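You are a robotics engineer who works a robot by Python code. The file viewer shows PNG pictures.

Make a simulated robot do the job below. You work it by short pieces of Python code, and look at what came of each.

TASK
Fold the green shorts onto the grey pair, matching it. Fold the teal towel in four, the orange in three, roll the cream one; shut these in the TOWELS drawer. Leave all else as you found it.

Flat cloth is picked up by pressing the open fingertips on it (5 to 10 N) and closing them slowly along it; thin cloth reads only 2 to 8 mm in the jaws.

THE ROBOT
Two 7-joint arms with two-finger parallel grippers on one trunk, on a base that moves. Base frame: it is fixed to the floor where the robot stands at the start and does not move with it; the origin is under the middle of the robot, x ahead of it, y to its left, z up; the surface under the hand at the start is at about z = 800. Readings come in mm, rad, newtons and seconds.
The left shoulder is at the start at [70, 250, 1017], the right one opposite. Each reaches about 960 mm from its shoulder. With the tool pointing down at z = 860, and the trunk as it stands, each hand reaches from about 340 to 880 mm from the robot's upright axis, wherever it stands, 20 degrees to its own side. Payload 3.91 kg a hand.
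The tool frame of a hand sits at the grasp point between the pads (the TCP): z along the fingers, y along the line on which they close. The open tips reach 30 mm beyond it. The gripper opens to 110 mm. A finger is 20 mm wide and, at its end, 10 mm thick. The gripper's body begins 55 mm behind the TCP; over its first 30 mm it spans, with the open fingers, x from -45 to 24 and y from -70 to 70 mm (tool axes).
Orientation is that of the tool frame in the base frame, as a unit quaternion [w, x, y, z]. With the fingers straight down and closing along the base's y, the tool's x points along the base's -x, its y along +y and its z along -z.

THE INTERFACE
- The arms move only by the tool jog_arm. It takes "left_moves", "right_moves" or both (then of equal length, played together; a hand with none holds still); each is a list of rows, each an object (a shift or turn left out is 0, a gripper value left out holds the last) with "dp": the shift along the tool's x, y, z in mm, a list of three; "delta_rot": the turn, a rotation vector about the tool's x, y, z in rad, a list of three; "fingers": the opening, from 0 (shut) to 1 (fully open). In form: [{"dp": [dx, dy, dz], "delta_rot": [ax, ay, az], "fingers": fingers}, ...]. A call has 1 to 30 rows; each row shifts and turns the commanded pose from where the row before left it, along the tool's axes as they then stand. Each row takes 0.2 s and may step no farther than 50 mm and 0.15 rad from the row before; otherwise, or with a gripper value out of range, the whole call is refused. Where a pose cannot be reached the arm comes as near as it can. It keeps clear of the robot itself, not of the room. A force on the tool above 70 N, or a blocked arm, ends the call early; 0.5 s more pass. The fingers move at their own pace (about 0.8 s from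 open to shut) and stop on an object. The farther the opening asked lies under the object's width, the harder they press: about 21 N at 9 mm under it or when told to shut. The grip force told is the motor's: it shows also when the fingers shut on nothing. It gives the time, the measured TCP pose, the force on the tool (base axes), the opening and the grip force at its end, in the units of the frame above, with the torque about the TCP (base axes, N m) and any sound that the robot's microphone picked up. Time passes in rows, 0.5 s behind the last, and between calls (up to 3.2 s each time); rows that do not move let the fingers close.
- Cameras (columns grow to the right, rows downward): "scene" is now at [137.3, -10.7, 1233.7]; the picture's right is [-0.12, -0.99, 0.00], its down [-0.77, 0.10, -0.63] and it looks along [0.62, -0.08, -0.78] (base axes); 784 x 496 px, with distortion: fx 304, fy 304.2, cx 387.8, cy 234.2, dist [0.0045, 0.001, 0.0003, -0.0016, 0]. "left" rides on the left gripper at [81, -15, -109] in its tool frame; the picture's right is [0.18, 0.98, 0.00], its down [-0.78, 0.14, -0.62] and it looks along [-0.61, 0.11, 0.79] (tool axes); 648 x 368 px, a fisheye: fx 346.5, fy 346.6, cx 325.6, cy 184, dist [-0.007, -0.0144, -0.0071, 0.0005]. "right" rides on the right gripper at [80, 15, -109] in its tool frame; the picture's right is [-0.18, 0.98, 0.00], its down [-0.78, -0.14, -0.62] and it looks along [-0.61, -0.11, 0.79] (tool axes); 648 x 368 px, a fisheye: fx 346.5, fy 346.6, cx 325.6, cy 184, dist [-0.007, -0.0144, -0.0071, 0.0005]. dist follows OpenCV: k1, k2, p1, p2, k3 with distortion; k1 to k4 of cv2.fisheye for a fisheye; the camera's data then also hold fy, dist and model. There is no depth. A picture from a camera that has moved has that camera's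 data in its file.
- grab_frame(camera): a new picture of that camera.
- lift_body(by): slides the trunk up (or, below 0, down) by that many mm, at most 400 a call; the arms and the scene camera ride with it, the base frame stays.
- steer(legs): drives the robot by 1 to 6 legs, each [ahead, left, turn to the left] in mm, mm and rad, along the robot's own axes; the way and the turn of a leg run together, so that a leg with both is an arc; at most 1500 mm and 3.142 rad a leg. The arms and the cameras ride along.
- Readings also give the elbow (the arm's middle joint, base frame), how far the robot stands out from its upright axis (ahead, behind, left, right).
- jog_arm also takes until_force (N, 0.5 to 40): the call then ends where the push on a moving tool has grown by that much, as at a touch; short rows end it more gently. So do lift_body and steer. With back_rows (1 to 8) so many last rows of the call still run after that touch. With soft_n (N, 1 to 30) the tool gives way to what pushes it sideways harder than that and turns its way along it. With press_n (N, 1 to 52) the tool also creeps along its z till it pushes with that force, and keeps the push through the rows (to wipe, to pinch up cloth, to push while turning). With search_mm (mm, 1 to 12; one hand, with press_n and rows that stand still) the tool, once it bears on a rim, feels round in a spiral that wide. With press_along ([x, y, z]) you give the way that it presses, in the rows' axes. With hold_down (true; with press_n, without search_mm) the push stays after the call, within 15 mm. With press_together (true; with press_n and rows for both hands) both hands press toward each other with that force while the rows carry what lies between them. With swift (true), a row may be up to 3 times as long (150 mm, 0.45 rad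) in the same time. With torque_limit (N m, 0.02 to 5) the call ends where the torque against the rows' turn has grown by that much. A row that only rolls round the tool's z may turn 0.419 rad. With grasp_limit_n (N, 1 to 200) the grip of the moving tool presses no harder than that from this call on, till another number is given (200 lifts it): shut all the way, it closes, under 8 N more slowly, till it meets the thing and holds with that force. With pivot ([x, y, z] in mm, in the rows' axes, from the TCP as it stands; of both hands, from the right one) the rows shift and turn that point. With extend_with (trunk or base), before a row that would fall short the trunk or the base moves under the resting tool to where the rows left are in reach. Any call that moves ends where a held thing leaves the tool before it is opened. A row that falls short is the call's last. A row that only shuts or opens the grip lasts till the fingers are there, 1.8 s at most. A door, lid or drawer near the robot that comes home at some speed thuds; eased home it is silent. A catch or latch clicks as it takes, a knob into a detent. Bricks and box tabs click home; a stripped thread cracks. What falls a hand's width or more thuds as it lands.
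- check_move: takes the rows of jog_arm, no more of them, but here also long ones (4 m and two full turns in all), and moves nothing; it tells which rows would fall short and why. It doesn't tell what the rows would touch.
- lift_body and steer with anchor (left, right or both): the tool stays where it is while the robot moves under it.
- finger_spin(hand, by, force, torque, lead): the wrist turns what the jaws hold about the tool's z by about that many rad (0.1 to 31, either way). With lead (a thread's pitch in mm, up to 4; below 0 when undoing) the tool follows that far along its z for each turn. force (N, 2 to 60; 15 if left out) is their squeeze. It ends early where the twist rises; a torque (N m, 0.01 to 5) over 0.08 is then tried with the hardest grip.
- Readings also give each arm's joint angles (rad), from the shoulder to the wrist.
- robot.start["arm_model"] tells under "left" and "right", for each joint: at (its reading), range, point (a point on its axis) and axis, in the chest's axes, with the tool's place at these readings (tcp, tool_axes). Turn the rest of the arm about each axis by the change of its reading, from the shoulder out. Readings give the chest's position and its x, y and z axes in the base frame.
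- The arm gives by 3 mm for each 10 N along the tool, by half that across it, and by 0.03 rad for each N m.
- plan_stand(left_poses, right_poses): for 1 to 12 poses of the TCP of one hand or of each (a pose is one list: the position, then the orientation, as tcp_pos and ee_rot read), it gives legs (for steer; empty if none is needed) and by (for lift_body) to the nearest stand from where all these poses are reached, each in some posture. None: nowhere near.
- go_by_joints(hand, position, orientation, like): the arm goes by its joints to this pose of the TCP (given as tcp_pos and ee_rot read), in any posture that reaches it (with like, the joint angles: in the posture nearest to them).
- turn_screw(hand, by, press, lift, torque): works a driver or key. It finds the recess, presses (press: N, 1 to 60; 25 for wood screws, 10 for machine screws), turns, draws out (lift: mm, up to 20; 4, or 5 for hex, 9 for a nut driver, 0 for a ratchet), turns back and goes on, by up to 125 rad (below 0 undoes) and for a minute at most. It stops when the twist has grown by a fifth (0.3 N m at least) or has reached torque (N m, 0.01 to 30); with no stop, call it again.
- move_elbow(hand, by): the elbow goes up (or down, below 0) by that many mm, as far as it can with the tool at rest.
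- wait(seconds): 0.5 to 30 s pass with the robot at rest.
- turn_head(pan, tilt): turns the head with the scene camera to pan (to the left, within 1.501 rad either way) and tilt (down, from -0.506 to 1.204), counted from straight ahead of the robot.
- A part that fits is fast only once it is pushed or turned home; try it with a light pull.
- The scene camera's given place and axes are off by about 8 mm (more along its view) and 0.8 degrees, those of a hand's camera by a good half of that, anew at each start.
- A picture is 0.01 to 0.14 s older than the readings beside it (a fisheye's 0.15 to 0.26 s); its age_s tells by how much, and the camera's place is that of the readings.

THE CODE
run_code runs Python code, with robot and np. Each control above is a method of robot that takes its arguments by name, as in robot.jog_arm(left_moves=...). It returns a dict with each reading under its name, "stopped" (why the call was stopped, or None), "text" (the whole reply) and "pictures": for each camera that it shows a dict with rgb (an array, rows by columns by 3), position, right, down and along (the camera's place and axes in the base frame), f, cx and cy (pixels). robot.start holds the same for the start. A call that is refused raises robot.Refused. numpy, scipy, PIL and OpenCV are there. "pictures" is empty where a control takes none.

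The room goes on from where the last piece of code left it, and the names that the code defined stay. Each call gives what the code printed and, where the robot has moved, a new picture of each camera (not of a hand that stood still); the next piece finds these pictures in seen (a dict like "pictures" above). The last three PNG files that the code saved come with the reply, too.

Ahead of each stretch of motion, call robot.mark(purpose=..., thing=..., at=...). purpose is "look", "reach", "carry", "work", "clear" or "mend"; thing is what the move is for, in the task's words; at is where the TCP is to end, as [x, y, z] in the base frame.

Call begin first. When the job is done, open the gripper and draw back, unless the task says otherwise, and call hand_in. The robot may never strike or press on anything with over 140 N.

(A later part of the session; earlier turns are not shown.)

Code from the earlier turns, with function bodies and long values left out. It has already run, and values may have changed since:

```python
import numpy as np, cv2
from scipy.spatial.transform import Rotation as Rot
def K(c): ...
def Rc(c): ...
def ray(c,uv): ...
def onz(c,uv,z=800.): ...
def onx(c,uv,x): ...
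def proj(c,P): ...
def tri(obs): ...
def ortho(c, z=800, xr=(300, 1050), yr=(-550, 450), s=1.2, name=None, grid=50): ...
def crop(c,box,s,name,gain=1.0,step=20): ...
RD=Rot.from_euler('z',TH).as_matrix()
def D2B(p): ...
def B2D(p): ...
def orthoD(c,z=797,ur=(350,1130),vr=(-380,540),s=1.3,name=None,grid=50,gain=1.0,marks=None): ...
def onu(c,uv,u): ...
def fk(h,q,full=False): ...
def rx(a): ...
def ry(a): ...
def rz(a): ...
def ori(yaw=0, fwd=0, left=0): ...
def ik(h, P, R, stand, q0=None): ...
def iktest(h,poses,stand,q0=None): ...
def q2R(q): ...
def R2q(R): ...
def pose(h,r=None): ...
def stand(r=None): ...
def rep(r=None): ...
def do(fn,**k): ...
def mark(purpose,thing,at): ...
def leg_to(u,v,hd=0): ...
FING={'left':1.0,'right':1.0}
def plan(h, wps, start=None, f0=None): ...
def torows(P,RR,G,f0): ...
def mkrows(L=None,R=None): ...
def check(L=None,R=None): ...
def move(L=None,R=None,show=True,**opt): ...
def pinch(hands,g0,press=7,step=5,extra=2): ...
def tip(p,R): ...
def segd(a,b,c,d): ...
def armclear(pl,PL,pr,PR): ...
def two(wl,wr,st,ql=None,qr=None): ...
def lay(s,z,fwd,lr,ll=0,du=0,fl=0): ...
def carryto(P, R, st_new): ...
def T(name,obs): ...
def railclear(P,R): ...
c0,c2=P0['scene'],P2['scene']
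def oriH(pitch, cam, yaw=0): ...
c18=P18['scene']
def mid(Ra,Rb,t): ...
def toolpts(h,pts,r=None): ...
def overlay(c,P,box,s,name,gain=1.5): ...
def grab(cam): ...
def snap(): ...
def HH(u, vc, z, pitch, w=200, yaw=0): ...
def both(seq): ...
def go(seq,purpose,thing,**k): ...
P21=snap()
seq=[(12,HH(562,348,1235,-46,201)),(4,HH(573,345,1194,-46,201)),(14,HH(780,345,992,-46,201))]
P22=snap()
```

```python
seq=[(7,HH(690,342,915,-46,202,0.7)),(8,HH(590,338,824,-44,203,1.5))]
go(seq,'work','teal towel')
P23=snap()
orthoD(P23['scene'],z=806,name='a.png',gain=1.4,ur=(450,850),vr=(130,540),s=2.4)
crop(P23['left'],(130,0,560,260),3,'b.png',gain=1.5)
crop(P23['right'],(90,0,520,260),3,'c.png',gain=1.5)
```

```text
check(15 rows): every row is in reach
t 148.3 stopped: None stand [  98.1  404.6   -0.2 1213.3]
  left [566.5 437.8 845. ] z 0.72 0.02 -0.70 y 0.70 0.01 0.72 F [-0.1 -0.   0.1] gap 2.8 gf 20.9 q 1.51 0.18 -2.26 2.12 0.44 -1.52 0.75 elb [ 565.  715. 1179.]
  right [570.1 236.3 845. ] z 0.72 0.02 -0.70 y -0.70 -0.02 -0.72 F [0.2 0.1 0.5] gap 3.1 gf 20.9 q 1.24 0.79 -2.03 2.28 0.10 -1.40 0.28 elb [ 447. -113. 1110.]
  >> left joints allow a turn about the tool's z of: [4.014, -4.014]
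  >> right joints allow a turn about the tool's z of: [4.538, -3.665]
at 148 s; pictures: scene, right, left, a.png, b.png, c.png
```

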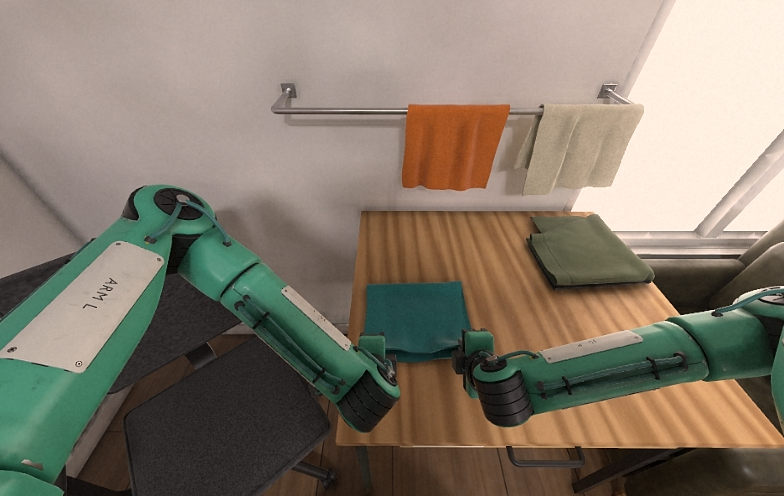

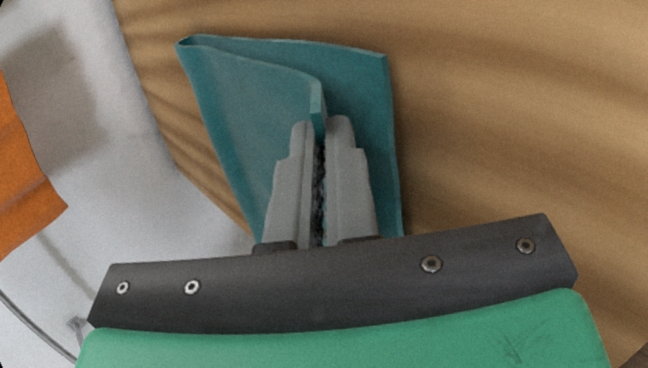

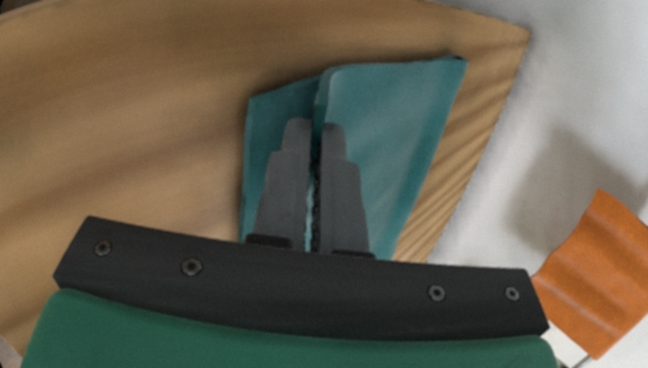

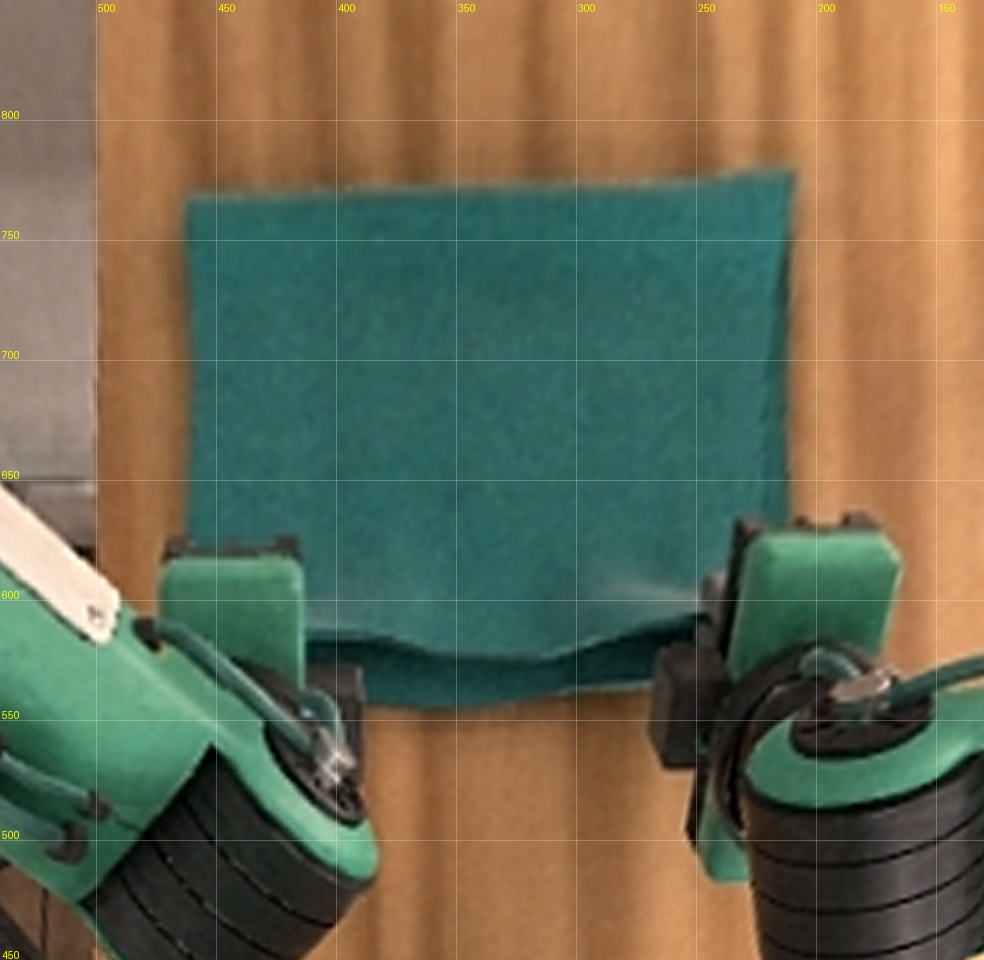

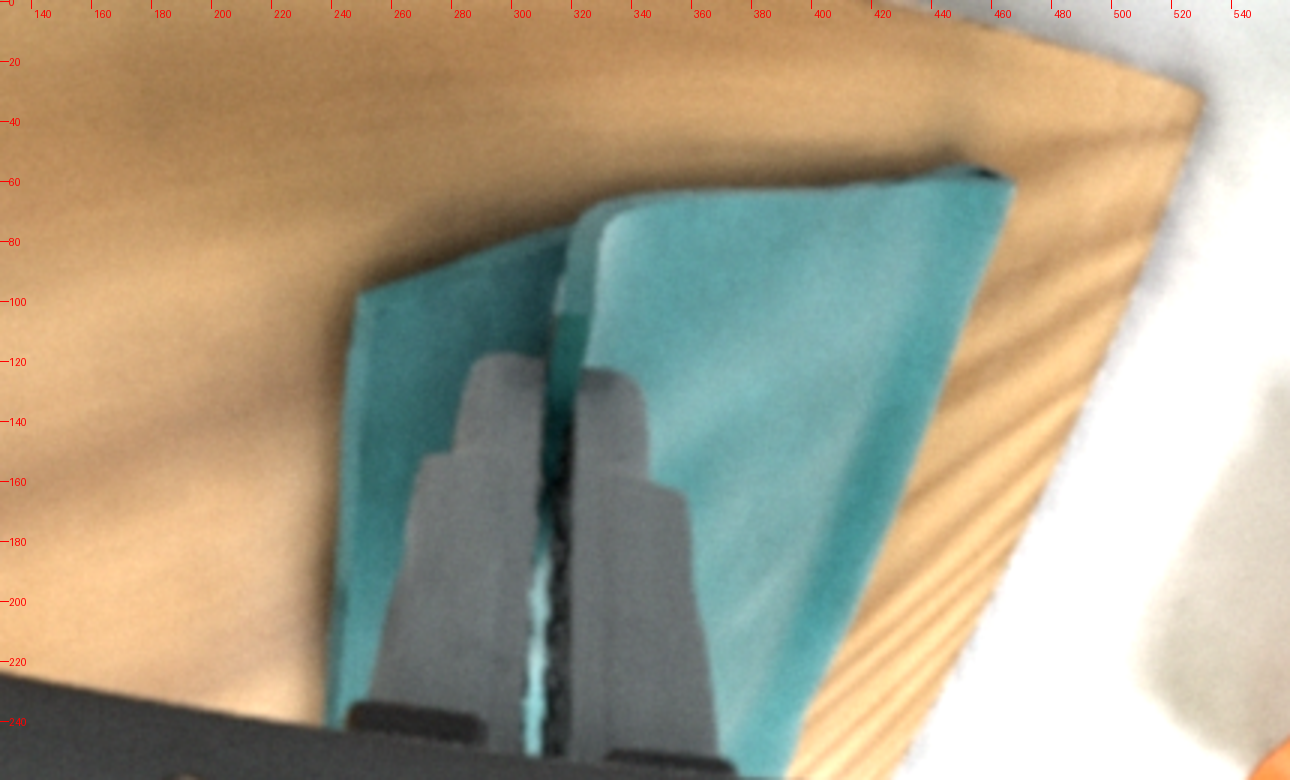

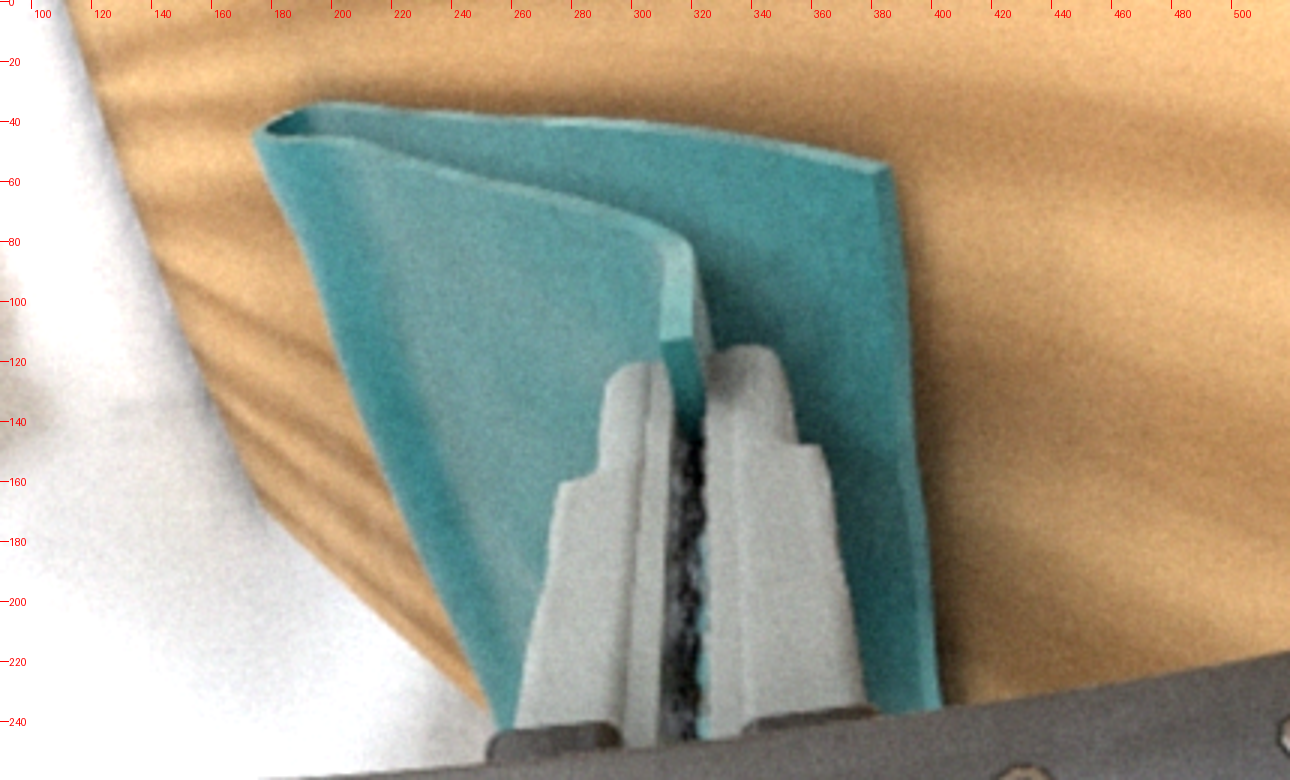

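```python
cr=B2D(onz(P23['right'],[(385,55)],802))[0];cl=B2D(onz(P23['left'],[(249,98)],802))[0];print(cl,cr)
def onv(c,uv,v):
    d=B2D(ray(c,uv)); p=B2D(c['position'])
    return p+d*((v-p[1])/d[:,1])[:,None]
print('held corners',onz(P23['right'],[(315,113)],836)@RD,onz(P23['left'],[(320,105)],836)@RD)
mark('work','teal towel',(560,225,838))
seq=[(4,HH(582,332,816,-43,208,1.5)),(2,HH(582,332,818,-43,208,1.5),14),(5,HH(535,331,822,-43,208,1.5),16),(4,HH(505,331,880,-46,215,1.5),30)]
go(seq,'work','teal towel')
P24=snap()
orthoD(P24['scene'],z=806,name='a.png',gain=1.4,ur=(450,850),vr=(130,540),s=2.4)
```

```text
[565.7 454.  802. ] [571.1 200.6 802. ]
held corners [[581.  214.9 836. ]] [[573.3 464.1 836. ]]
check(15 rows): right hand would fall short: row 14, 15 (row 14: joint 4 at its end (1 is at the shoulder); short by 8.0 mm and 0.0 rad; the last pose is in reach with the trunk moved by 50.0 mm; with extend_with the robot looks for a place from which the rows are in reach)
at 148 s; pictures: scene, a.png
```

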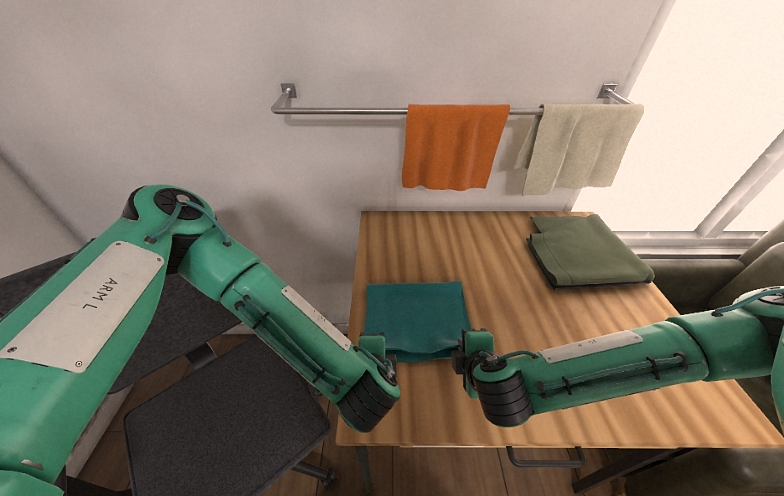

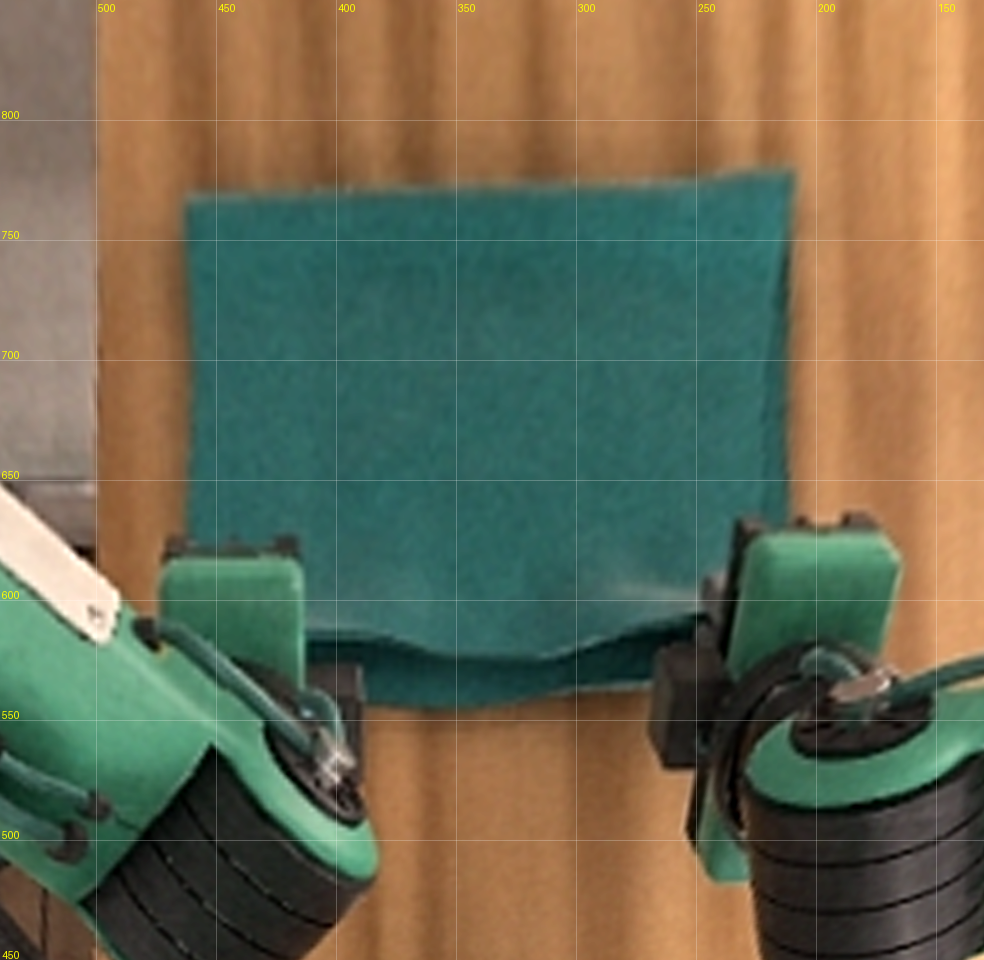

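```python
seq=[(4,HH(586,327,816,-43,207,1.3)),(2,HH(586,327,818,-43,207,1.3),14),(5,HH(540,326,822,-45,207,1.3),16),(5,HH(530,326,870,-62,225,1.3),30)]
go(seq,'work','teal towel')
P24=snap()
orthoD(P24['scene'],z=806,name='a.png',gain=1.4,ur=(450,850),vr=(130,540),s=2.4)
```

```text
check(16 rows): every row is in reach
t 152.3 stopped: None stand [  98.1  404.6   -0.2 1213.4]
  left [513.  437.9 895.4] z 0.47 0.01 -0.88 y 0.88 0.02 0.47 F [-0.1 -0.  -0.1] gap 30.2 gf 0.0 q 1.58 0.27 -2.07 2.26 0.82 -1.46 0.62 elb [ 561.  747. 1208.]
  right [518.3 212.8 896.3] z 0.47 0.01 -0.88 y -0.88 -0.02 -0.47 F [ 0.2 -0.   0.2] gap 30.0 gf 0.1 q 1.39 0.91 -1.95 2.45 0.59 -1.38 0.13 elb [ 424. -148. 1159.]
  >> left joints allow a turn about the tool's z of: [4.189, -3.316]
  >> right joints allow a turn about the tool's z of: [4.538, -3.491]
at 152 s; pictures: scene, right, left, a.png
```

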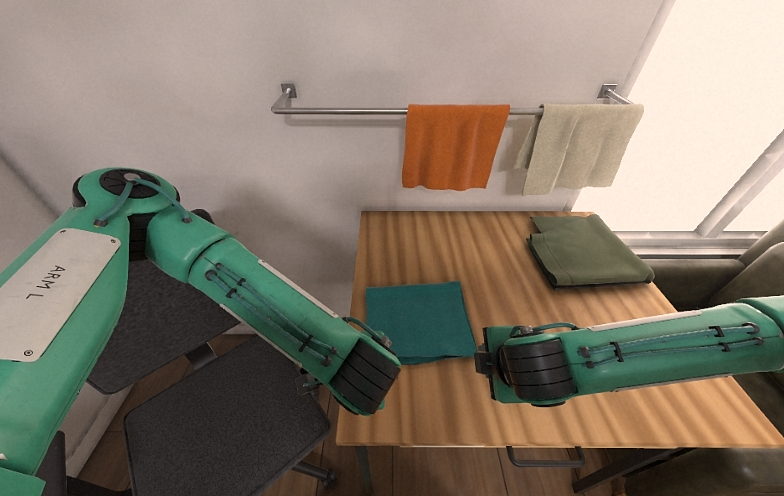

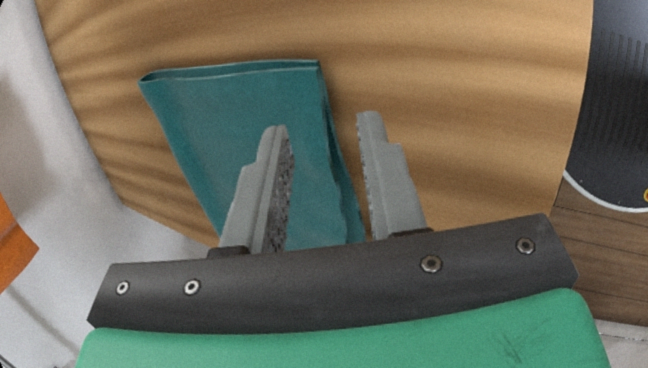

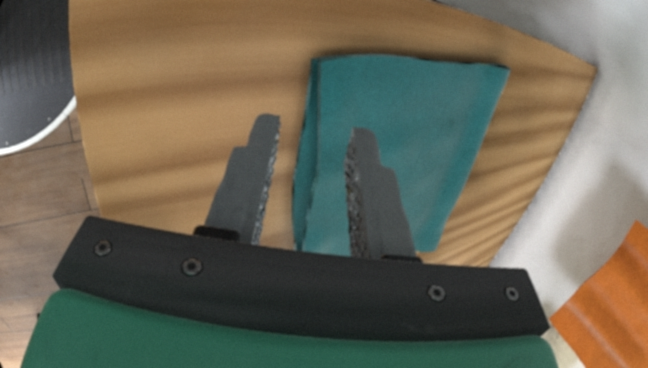

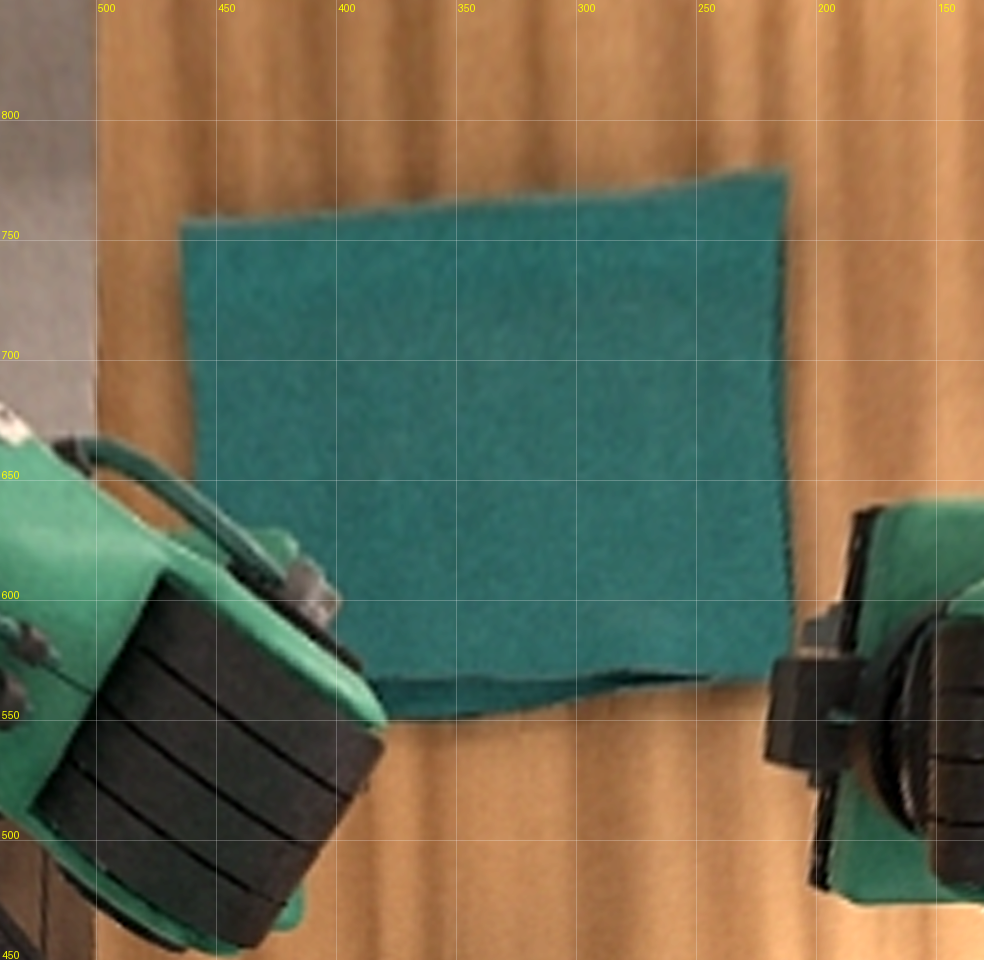

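```python
mark('reach','TOWELS drawer',(345,90,738))
r=do('steer',legs=[leg_to(0,335,0)]);rep()
Rh=oriH(-27,-1)
ax=Rh[:,2]
bar=np.array([400,92,708.])
R=[(4,(375,110,855),oriH(-55,-1),34),(8,bar-62*ax+[-6,0,0],Rh,34)]
pl=pose('left')[0]
L=[(12,(590,380,900),ori(-30),60)]
c=check(L,R)
if 'every row' in c['text']: move(L,R)
r=do('turn_head',pan=-0.25,tilt=0.95)
P25=snap()
```

```text
t 153.6 stopped: None stand [   2.1  337.     0.3 1212.9]
  left [417.6 372.  894.2] z 0.47 0.02 -0.88 y 0.88 0.03 0.47 F [0.1 0.1 0. ] gap 30.2 gf 0.1 q 1.58 0.27 -2.07 2.26 0.81 -1.46 0.61 elb [ 461.  680. 1208.]
  right [423.9 146.7 895.4] z 0.47 0.01 -0.88 y -0.88 -0.03 -0.47 F [-0.1 -0.  -0.1] gap 30.0 gf 0.1 q 1.39 0.91 -1.94 2.45 0.59 -1.38 0.13 elb [ 329. -215. 1159.]
check(12 rows): every row is in reach
t 156.6 stopped: None stand [   1.9  336.8    0.1 1213.4]
  left [587.1 378.  902.1] z 0.00 0.00 -1.00 y 0.50 0.87 0.00 F [0.1 0.1 0. ] gap 60.2 gf 0.1 q 1.48 0.36 -1.75 1.60 1.47 -1.36 0.72 elb [ 449.  715. 1174.]
  right [337.   90.7 736.7] z 0.89 0.01 -0.45 y -0.45 0.00 -0.89 F [0.3 0.3 0.2] gap 33.0 gf 0.0 q 0.72 0.92 -2.16 2.15 -0.81 -1.54 0.54 elb [ 235. -219. 1014.]
  >> left joints allow a turn about the tool's z of: [3.665, -2.269]
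  >> right joints allow a turn about the tool's z of: [2.618, -3.665]
at 158 s; pictures: scene, right, left
```

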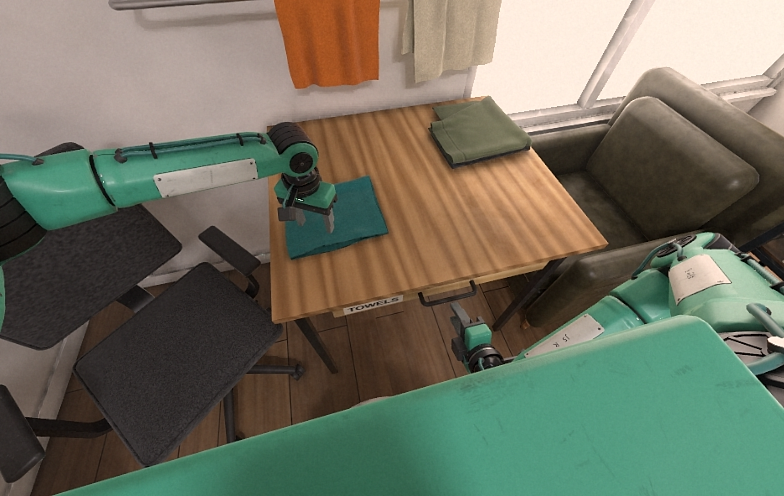

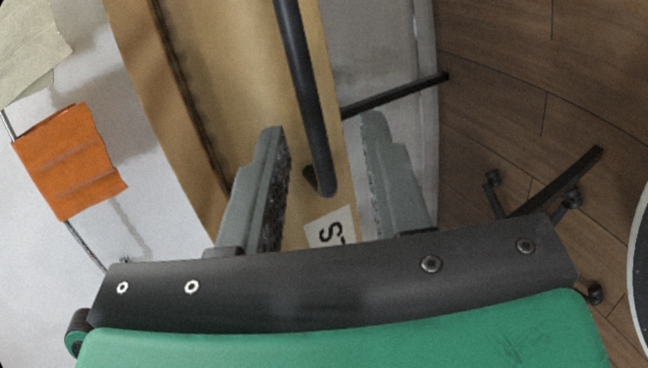

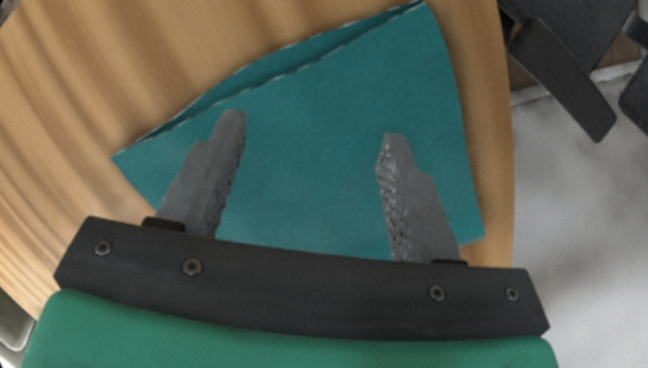

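```python
def line_v(obs):
    # line along v: least squares in the u-z plane
    A=[];b=[]
    for c,uv in obs:
        d=B2D(ray(c,uv))[0];p=B2D(c['position']);n=np.array([d[2],-d[0]]);n/=np.linalg.norm(n)
        A.append(n);b.append(n@p[[0,2]])
    x=np.linalg.lstsq(np.array(A),np.array(b),rcond=None)[0];return x,np.array(A)@x-b
cr=P25['right']
print('bar',line_v([(cr,(287,5)),(cr,(308,100)),(cr,(321,165)),(P25['scene'],(449,299)),(c18,(548,464)),(c0,(375,298)),(c2,(432,392.8))]))
print('bar root',onu(cr,[(309,171)],432))
print('front: bottom, top, desk edge',onu(cr,[(337,100),(200,130)],432),onu(cr,[(168,145),(140,100)],410))
crop(cr,(90,0,400,260),4,'a.png',1.5)
```

```text
bar (array([394.5, 717.4]), array([-0.6, -0.2,  1. , -1.5,  0.1, -0.2,  1.4]))
bar root [[432.  153.  715.7]]
front: bottom, top, desk edge [[432.  107.9 684.1]
 [432.   91.7 775.5]] [[410.   83.  794.5]
 [410.   53.6 798.3]]
at 158 s; pictures: a.png
```

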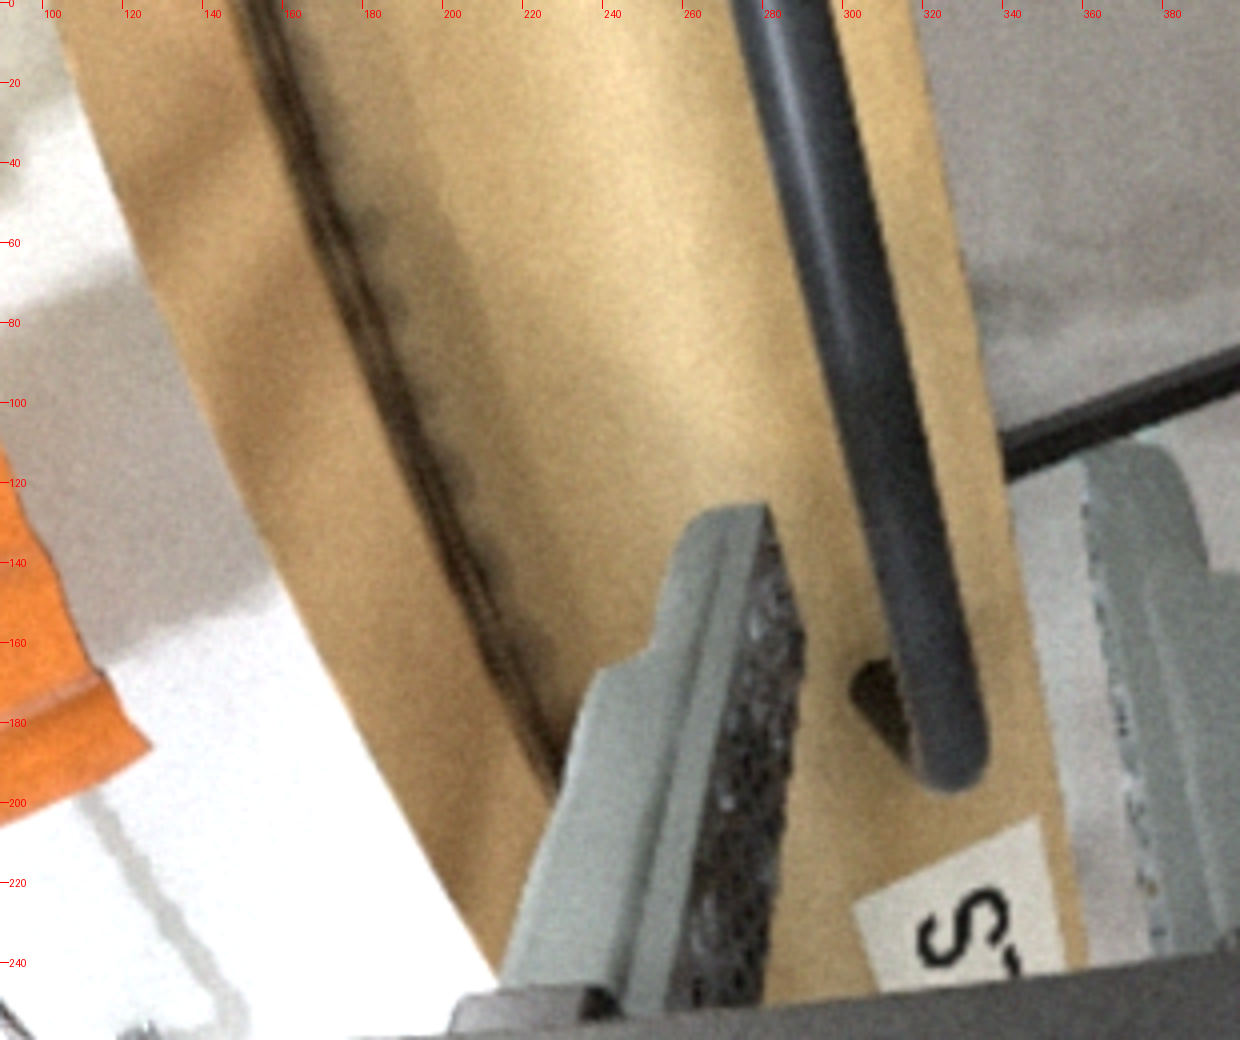

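```python
bar=np.array([394.5,90,717.3])
mark('reach','TOWELS drawer',bar-10*ax)
move(R=[(5,bar-10*ax,Rh,30),(3,None,None,0),(2,)])
def pullpose(d,pitch):
    R=oriH(pitch,-1);return bar+[-d,0,0]-10*R[:,2],R
check(R=[(8,*pullpose(100,-33)),(8,*pullpose(220,-45)),(8,*pullpose(330,-55))])
```

```text
t 160.6 stopped: None stand [   1.9  336.8    0.1 1212. ]
  left [587.2 378.1 902.3] z 0.00 0.00 -1.00 y 0.50 0.87 0.00 F [ 0.1  0.2 -0.1] gap 60.2 gf 0.0 q 1.48 0.36 -1.75 1.60 1.47 -1.36 0.72 elb [ 449.  715. 1174.]
  right [385.5  90.2 721.8] z 0.89 0.00 -0.46 y -0.46 -0.01 -0.89 F [0.2 0.9 3.3] gap 11.8 gf 20.2 q 0.78 0.90 -2.12 2.08 -0.72 -1.45 0.55 elb [ 252. -213. 1019.]
  >> right joints allow a turn about the tool's z of: [2.793, -3.84]
check(24 rows): every row is in reach
at 161 s; pictures: scene, right
```

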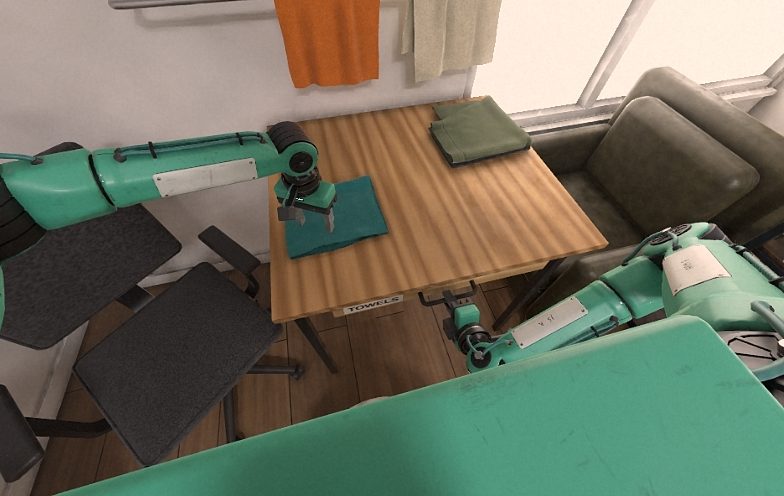

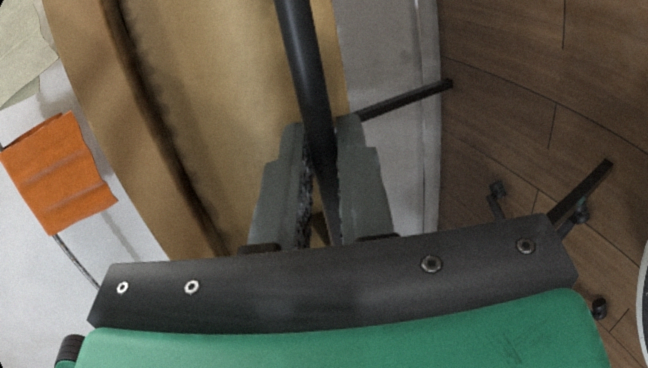

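```python
mark('work','TOWELS drawer',pullpose(200,-43)[0])
move(R=[(3,*pullpose(20,-28)),(12,*pullpose(200,-43))])
P26=snap()
```

```text
t 164.0 stopped: None stand [   1.9  336.8    0.1 1213. ]
  left [587.1 378.3 902.2] z 0.00 0.00 -1.00 y 0.50 0.87 0.00 F [-0.   0.5 -0.1] gap 60.2 gf 0.0 q 1.48 0.36 -1.75 1.60 1.47 -1.36 0.72 elb [ 449.  715. 1173.]
  right [187.9  91.5 726.4] z 0.74 -0.01 -0.68 y -0.68 -0.00 -0.74 F [ 2.6 -0.8 11.8] gap 11.8 gf 21.1 q 0.41 0.97 -2.14 2.28 -0.84 -1.60 0.45 elb [ 160. -232.  990.]
  >> right joints allow a turn about the tool's z of: [2.793, -3.665]
at 164 s; pictures: scene, right
```

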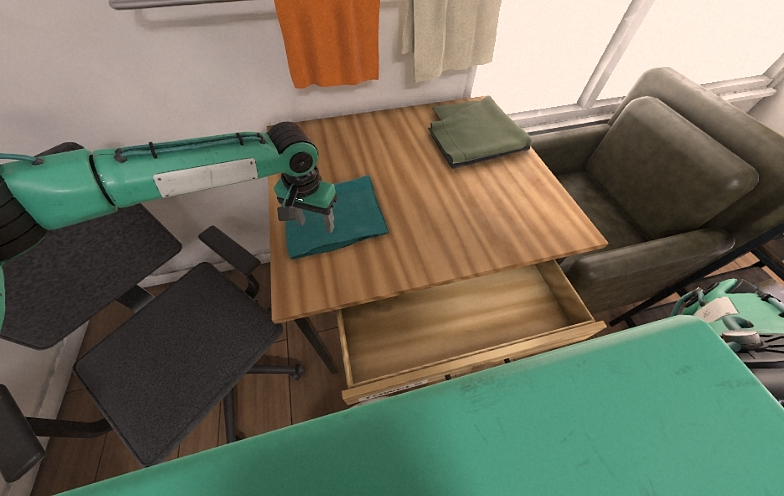

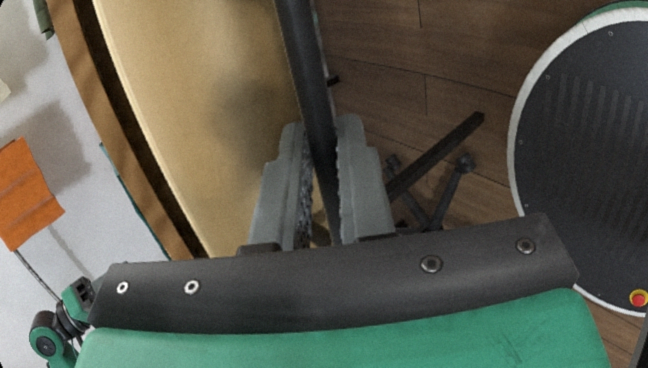

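```python
p,R_=pullpose(335,-48)
mark('work','TOWELS drawer',p)
move(R=[(3,pullpose(228,-44)[0]+[0,0,3.5],pullpose(228,-44)[1]),(11,p+[0,0,4],R_)],until_force=14)
P27=snap()
```

```text
t 169.5 stopped: stopped in row 12 (right hand): the force on the tool changed by as much as was asked; the commanded pose now lies on the row's line, as far along as the tool got stand [   1.7  336.9    0.1 1213.4]
  left [587.2 378.3 902.2] z 0.00 0.00 -1.00 y 0.50 0.87 0.01 F [0.2 0.6 0. ] gap 60.2 gf 0.0 q 1.48 0.36 -1.75 1.59 1.47 -1.36 0.72 elb [ 449.  713. 1174.]
  right [ 77.   91.4 727.8] z 0.68 0.01 -0.73 y -0.73 -0.01 -0.68 F [2.2 4.3 1.7] gap 11.8 gf 21.0 q 0.11 0.98 -2.11 2.25 -1.04 -1.64 0.45 elb [  89. -234.  976.]
  >> right joints allow a turn about the tool's z of: [2.618, -3.665]
  >> stopped in row 12 (right hand): the force on the tool changed by as much as was asked; the commanded pose now lies on the row's line, as far along as the tool got
at 170 s; pictures: scene, right
```

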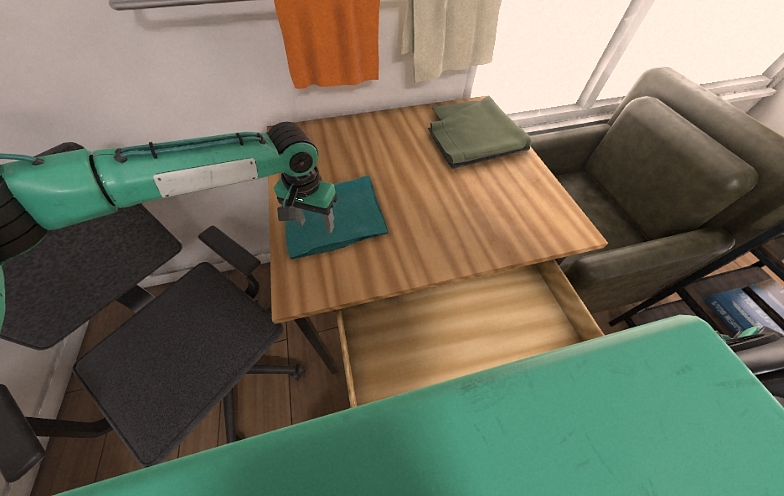

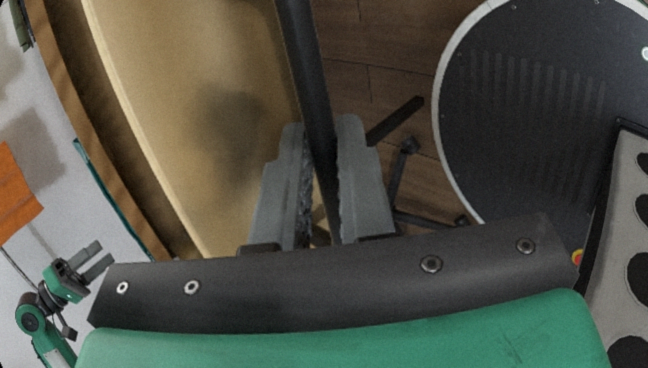

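```python
crop(P26['scene'],(320,240,620,420),4.5,'b.png',1.3)
p,R_=pose('right')
mark('clear','TOWELS drawer',p-45*R_[:,2])
R=[(2,None,None,30),(3,p-42*R_[:,2],None,30),(4,(60,20,822),oriH(-49,-1),40),(5,(220,-40,838),oriH(-58,-1,10),60),(7,(470,80,880),ori(120,8),80),(9,(740,339,885),ori(181.5),90)]
L=[(20,),(10,(590,335,885),ori(1.5),90)]
c=check(L,R)
if 'every row' in c['text']:
    mark('reach','teal towel',(740,339,885))
    move(L,R)
P28=snap()
orthoD(P28['left'],z=806,ur=(500,700),vr=(150,520),s=2.5,name='a.png',grid=20,gain=1.6)
orthoD(P28['right'],z=806,ur=(620,830),vr=(150,520),s=2.5,name='c.png',grid=20,gain=1.6)
```

```text
Traceback (most recent call last):
  File "code56", line 7, in <module>
    c=check(L,R)
  File "code8", line 68, in check
    kw,fe,n=mkrows(L,R);r=robot.check_move(**{k:v[:30] for k,v in kw.items()});print('check(%d rows):'%n,r['text']);return r
            ~~~~~~^^^^^
  File "code8", line 63, in mkrows
    kw[h+'_moves'],fe[h]=torows(*tr,FING[h])
                         ~~~~~~^^^^^^^^^^^^^
  File "code8", line 51, in torows
    assert np.linalg.norm(dp)<49.9,('step',k,np.linalg.norm(dp))
           ^^^^^^^^^^^^^^^^^^^^^^^
AssertionError: ('step', 23, np.float64(49.993563068810445))
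at 170 s; pictures: b.png
```

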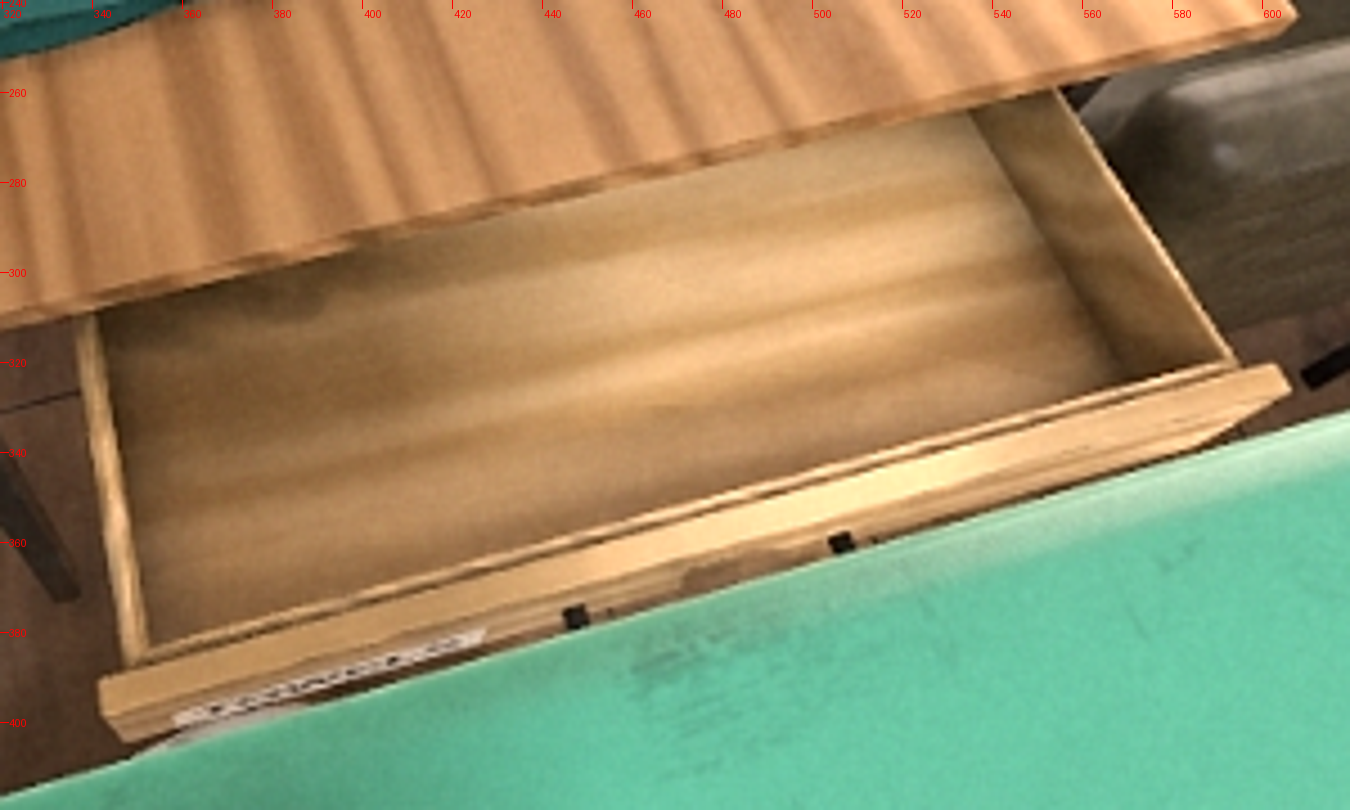

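```python
for z in (755,765): print('inner top corners',z,B2D(onz(P26['scene'],[(352,383),(589,319)],z)).round().tolist())
print('front top',B2D(onz(P26['scene'],[(341,391),(602,321),(606,326)],772)).round().tolist())
print('floor edge right',onv(P26['scene'],[(535,264),(569,323)],-178).round().tolist())
def check(L=None,R=None):
    trs={h:(w if isinstance(w,tuple) else plan(h,w)) for h,w in (('left',L),('right',R)) if w is not None}
    for h,tr in trs.items(): torows(*tr,FING[h])
    n=max(len(t[0]) for t in trs.values())-1
    idx=np.unique(np.round(np.linspace(0,n,min(n,30)+1)).astype(int));kw={}
    for h,(P,RR,G) in trs.items():
        i=np.minimum(idx,len(P)-1);P=P[i];RR=RR[i]
        kw[h+'_moves']=[{'dp':[float(x) for x in RR[k].T@(P[k+1]-P[k])],'delta_rot':[float(x) for x in Rot.from_matrix(RR[k].T@RR[k+1]).as_rotvec()]} for k in range(len(P)-1)]
    r=robot.check_move(**kw);print('check(%d rows):'%n,r['text']);return r
def move(L=None,R=None,show=True,cut=None,**opt):
    kw,fe,n=mkrows(L,R);cuts=[0]+([] if n<=30 else (cut or [int(round(x)) for x in np.linspace(0,n,-(-n//30)+1)[1:-1]]))+[n]
    for a,b in zip(cuts[:-1],cuts[1:]):
        r=do('jog_arm',**{k:v[a:b] for k,v in kw.items()},**opt)
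        for k,v in kw.items():
            for row in v[a:b]:
                if 'fingers' in row: FING[k[:-6]]=row['fingers']
        if r['stopped']: break
    if show or r['stopped']: rep(r)
    return r
p,R_=pose('right')
R=[(2,None,None,30),(3,p-42*R_[:,2],None,30),(4,(60,20,822),oriH(-49,-1),40),(5,(220,-40,838),oriH(-58,-1,10),60),(8,(470,80,880),ori(120,8),80),(11,(740,339,885),ori(181.5),90)]
L=[(20,),(13,(590,335,885),ori(1.5),90)]
c=check(L,R)
if 'every row' in c['text']:
    mark('reach','teal towel',(740,339,885))
    move(L,R,cut=[5])
P28=snap()
orthoD(P28['left'],z=806,ur=(500,700),vr=(150,520),s=2.5,name='a.png',grid=20,gain=1.6)
orthoD(P28['right'],z=806,ur=(620,830),vr=(150,520),s=2.5,name='c.png',grid=20,gain=1.6)
```

```text
inner top corners 755 [[257.0, 360.0, 755.0], [256.0, -182.0, 755.0]]
inner top corners 765 [[255.0, 360.0, 765.0], [255.0, -174.0, 765.0]]
front top [[245.0, 382.0, 772.0], [242.0, -194.0, 772.0], [231.0, -195.0, 772.0]]
floor edge right [[440.0, -178.0, 695.0], [272.0, -178.0, 688.0]]
check(33 rows): right hand would fall short: row 10, 11, 12, 13, 14, 15, 16, 17, 18, 19, 20, 21, 22, 23, 24, 25, 26, 27, 28, 29, 30 (row 10: joint 4 at its end (1 is at the shoulder); short by 23.0 mm and 0.035 rad; another posture of the arm reaches the last pose; with extend_with the robot looks for a place from which the rows are in reach)
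at 170 s; pictures: scene, a.png, c.png
```

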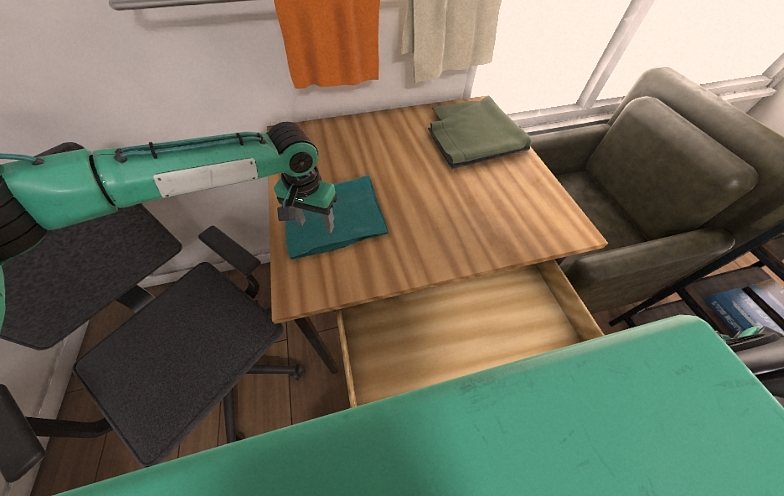

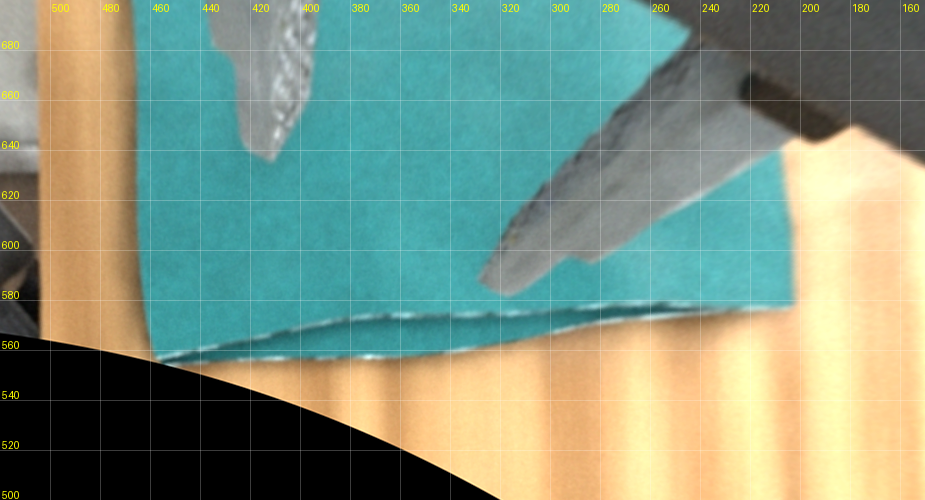

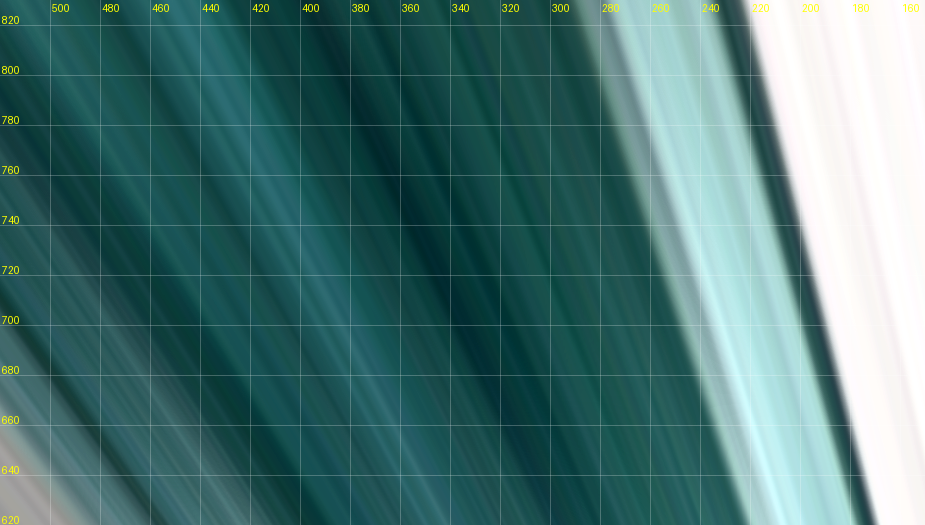

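```python
R=[(2,None,None,30),(3,p-42*R_[:,2],None,30),(5,(60,-70,815),oriH(-42,-1),40),(5,(240,-110,835),oriH(-48,-1,5),60),(8,(500,30,880),ori(115,12),80),(10,(740,339,885),ori(181.5),90)]
L=[(20,),(13,(594,335,885),ori(1.5),90)]
c=check(L,R)
if 'every row' in c['text']:
    mark('reach','teal towel',(740,339,885))
    move(L,R,cut=[5])
P28=snap()
orthoD(P28['left'],z=806,ur=(500,700),vr=(150,520),s=2.5,name='a.png',grid=20,gain=1.6)
orthoD(P28['right'],z=810,ur=(620,830),vr=(150,520),s=2.5,name='c.png',grid=20,gain=1.6)
```

```text
check(33 rows): every row is in reach
t 179.5 stopped: None stand [   1.9  336.8    0.3 1212.5]
  left [593.9 334.4 884.9] z -0.00 -0.00 -1.00 y -0.02 1.00 -0.00 F [ 0.1  0.4 -0.4] gap 90.2 gf 0.0 q 1.43 0.26 -1.73 1.49 1.45 -1.37 1.28 elb [ 458.  673. 1155.]
  right [745.4 324.3 877.8] z -0.01 0.01 -1.00 y 0.01 -1.00 -0.01 F [0.1 0.1 0.5] gap 89.9 gf 0.0 q 1.21 0.04 -1.19 0.81 1.07 -1.58 -2.44 elb [ 451.   94. 1079.]
  >> left joints allow a turn about the tool's z of: [4.189, -1.745]
  >> right joints allow a turn about the tool's z of: [4.712, -0.524]
at 179 s; pictures: scene, right, left, a.png, c.png
```

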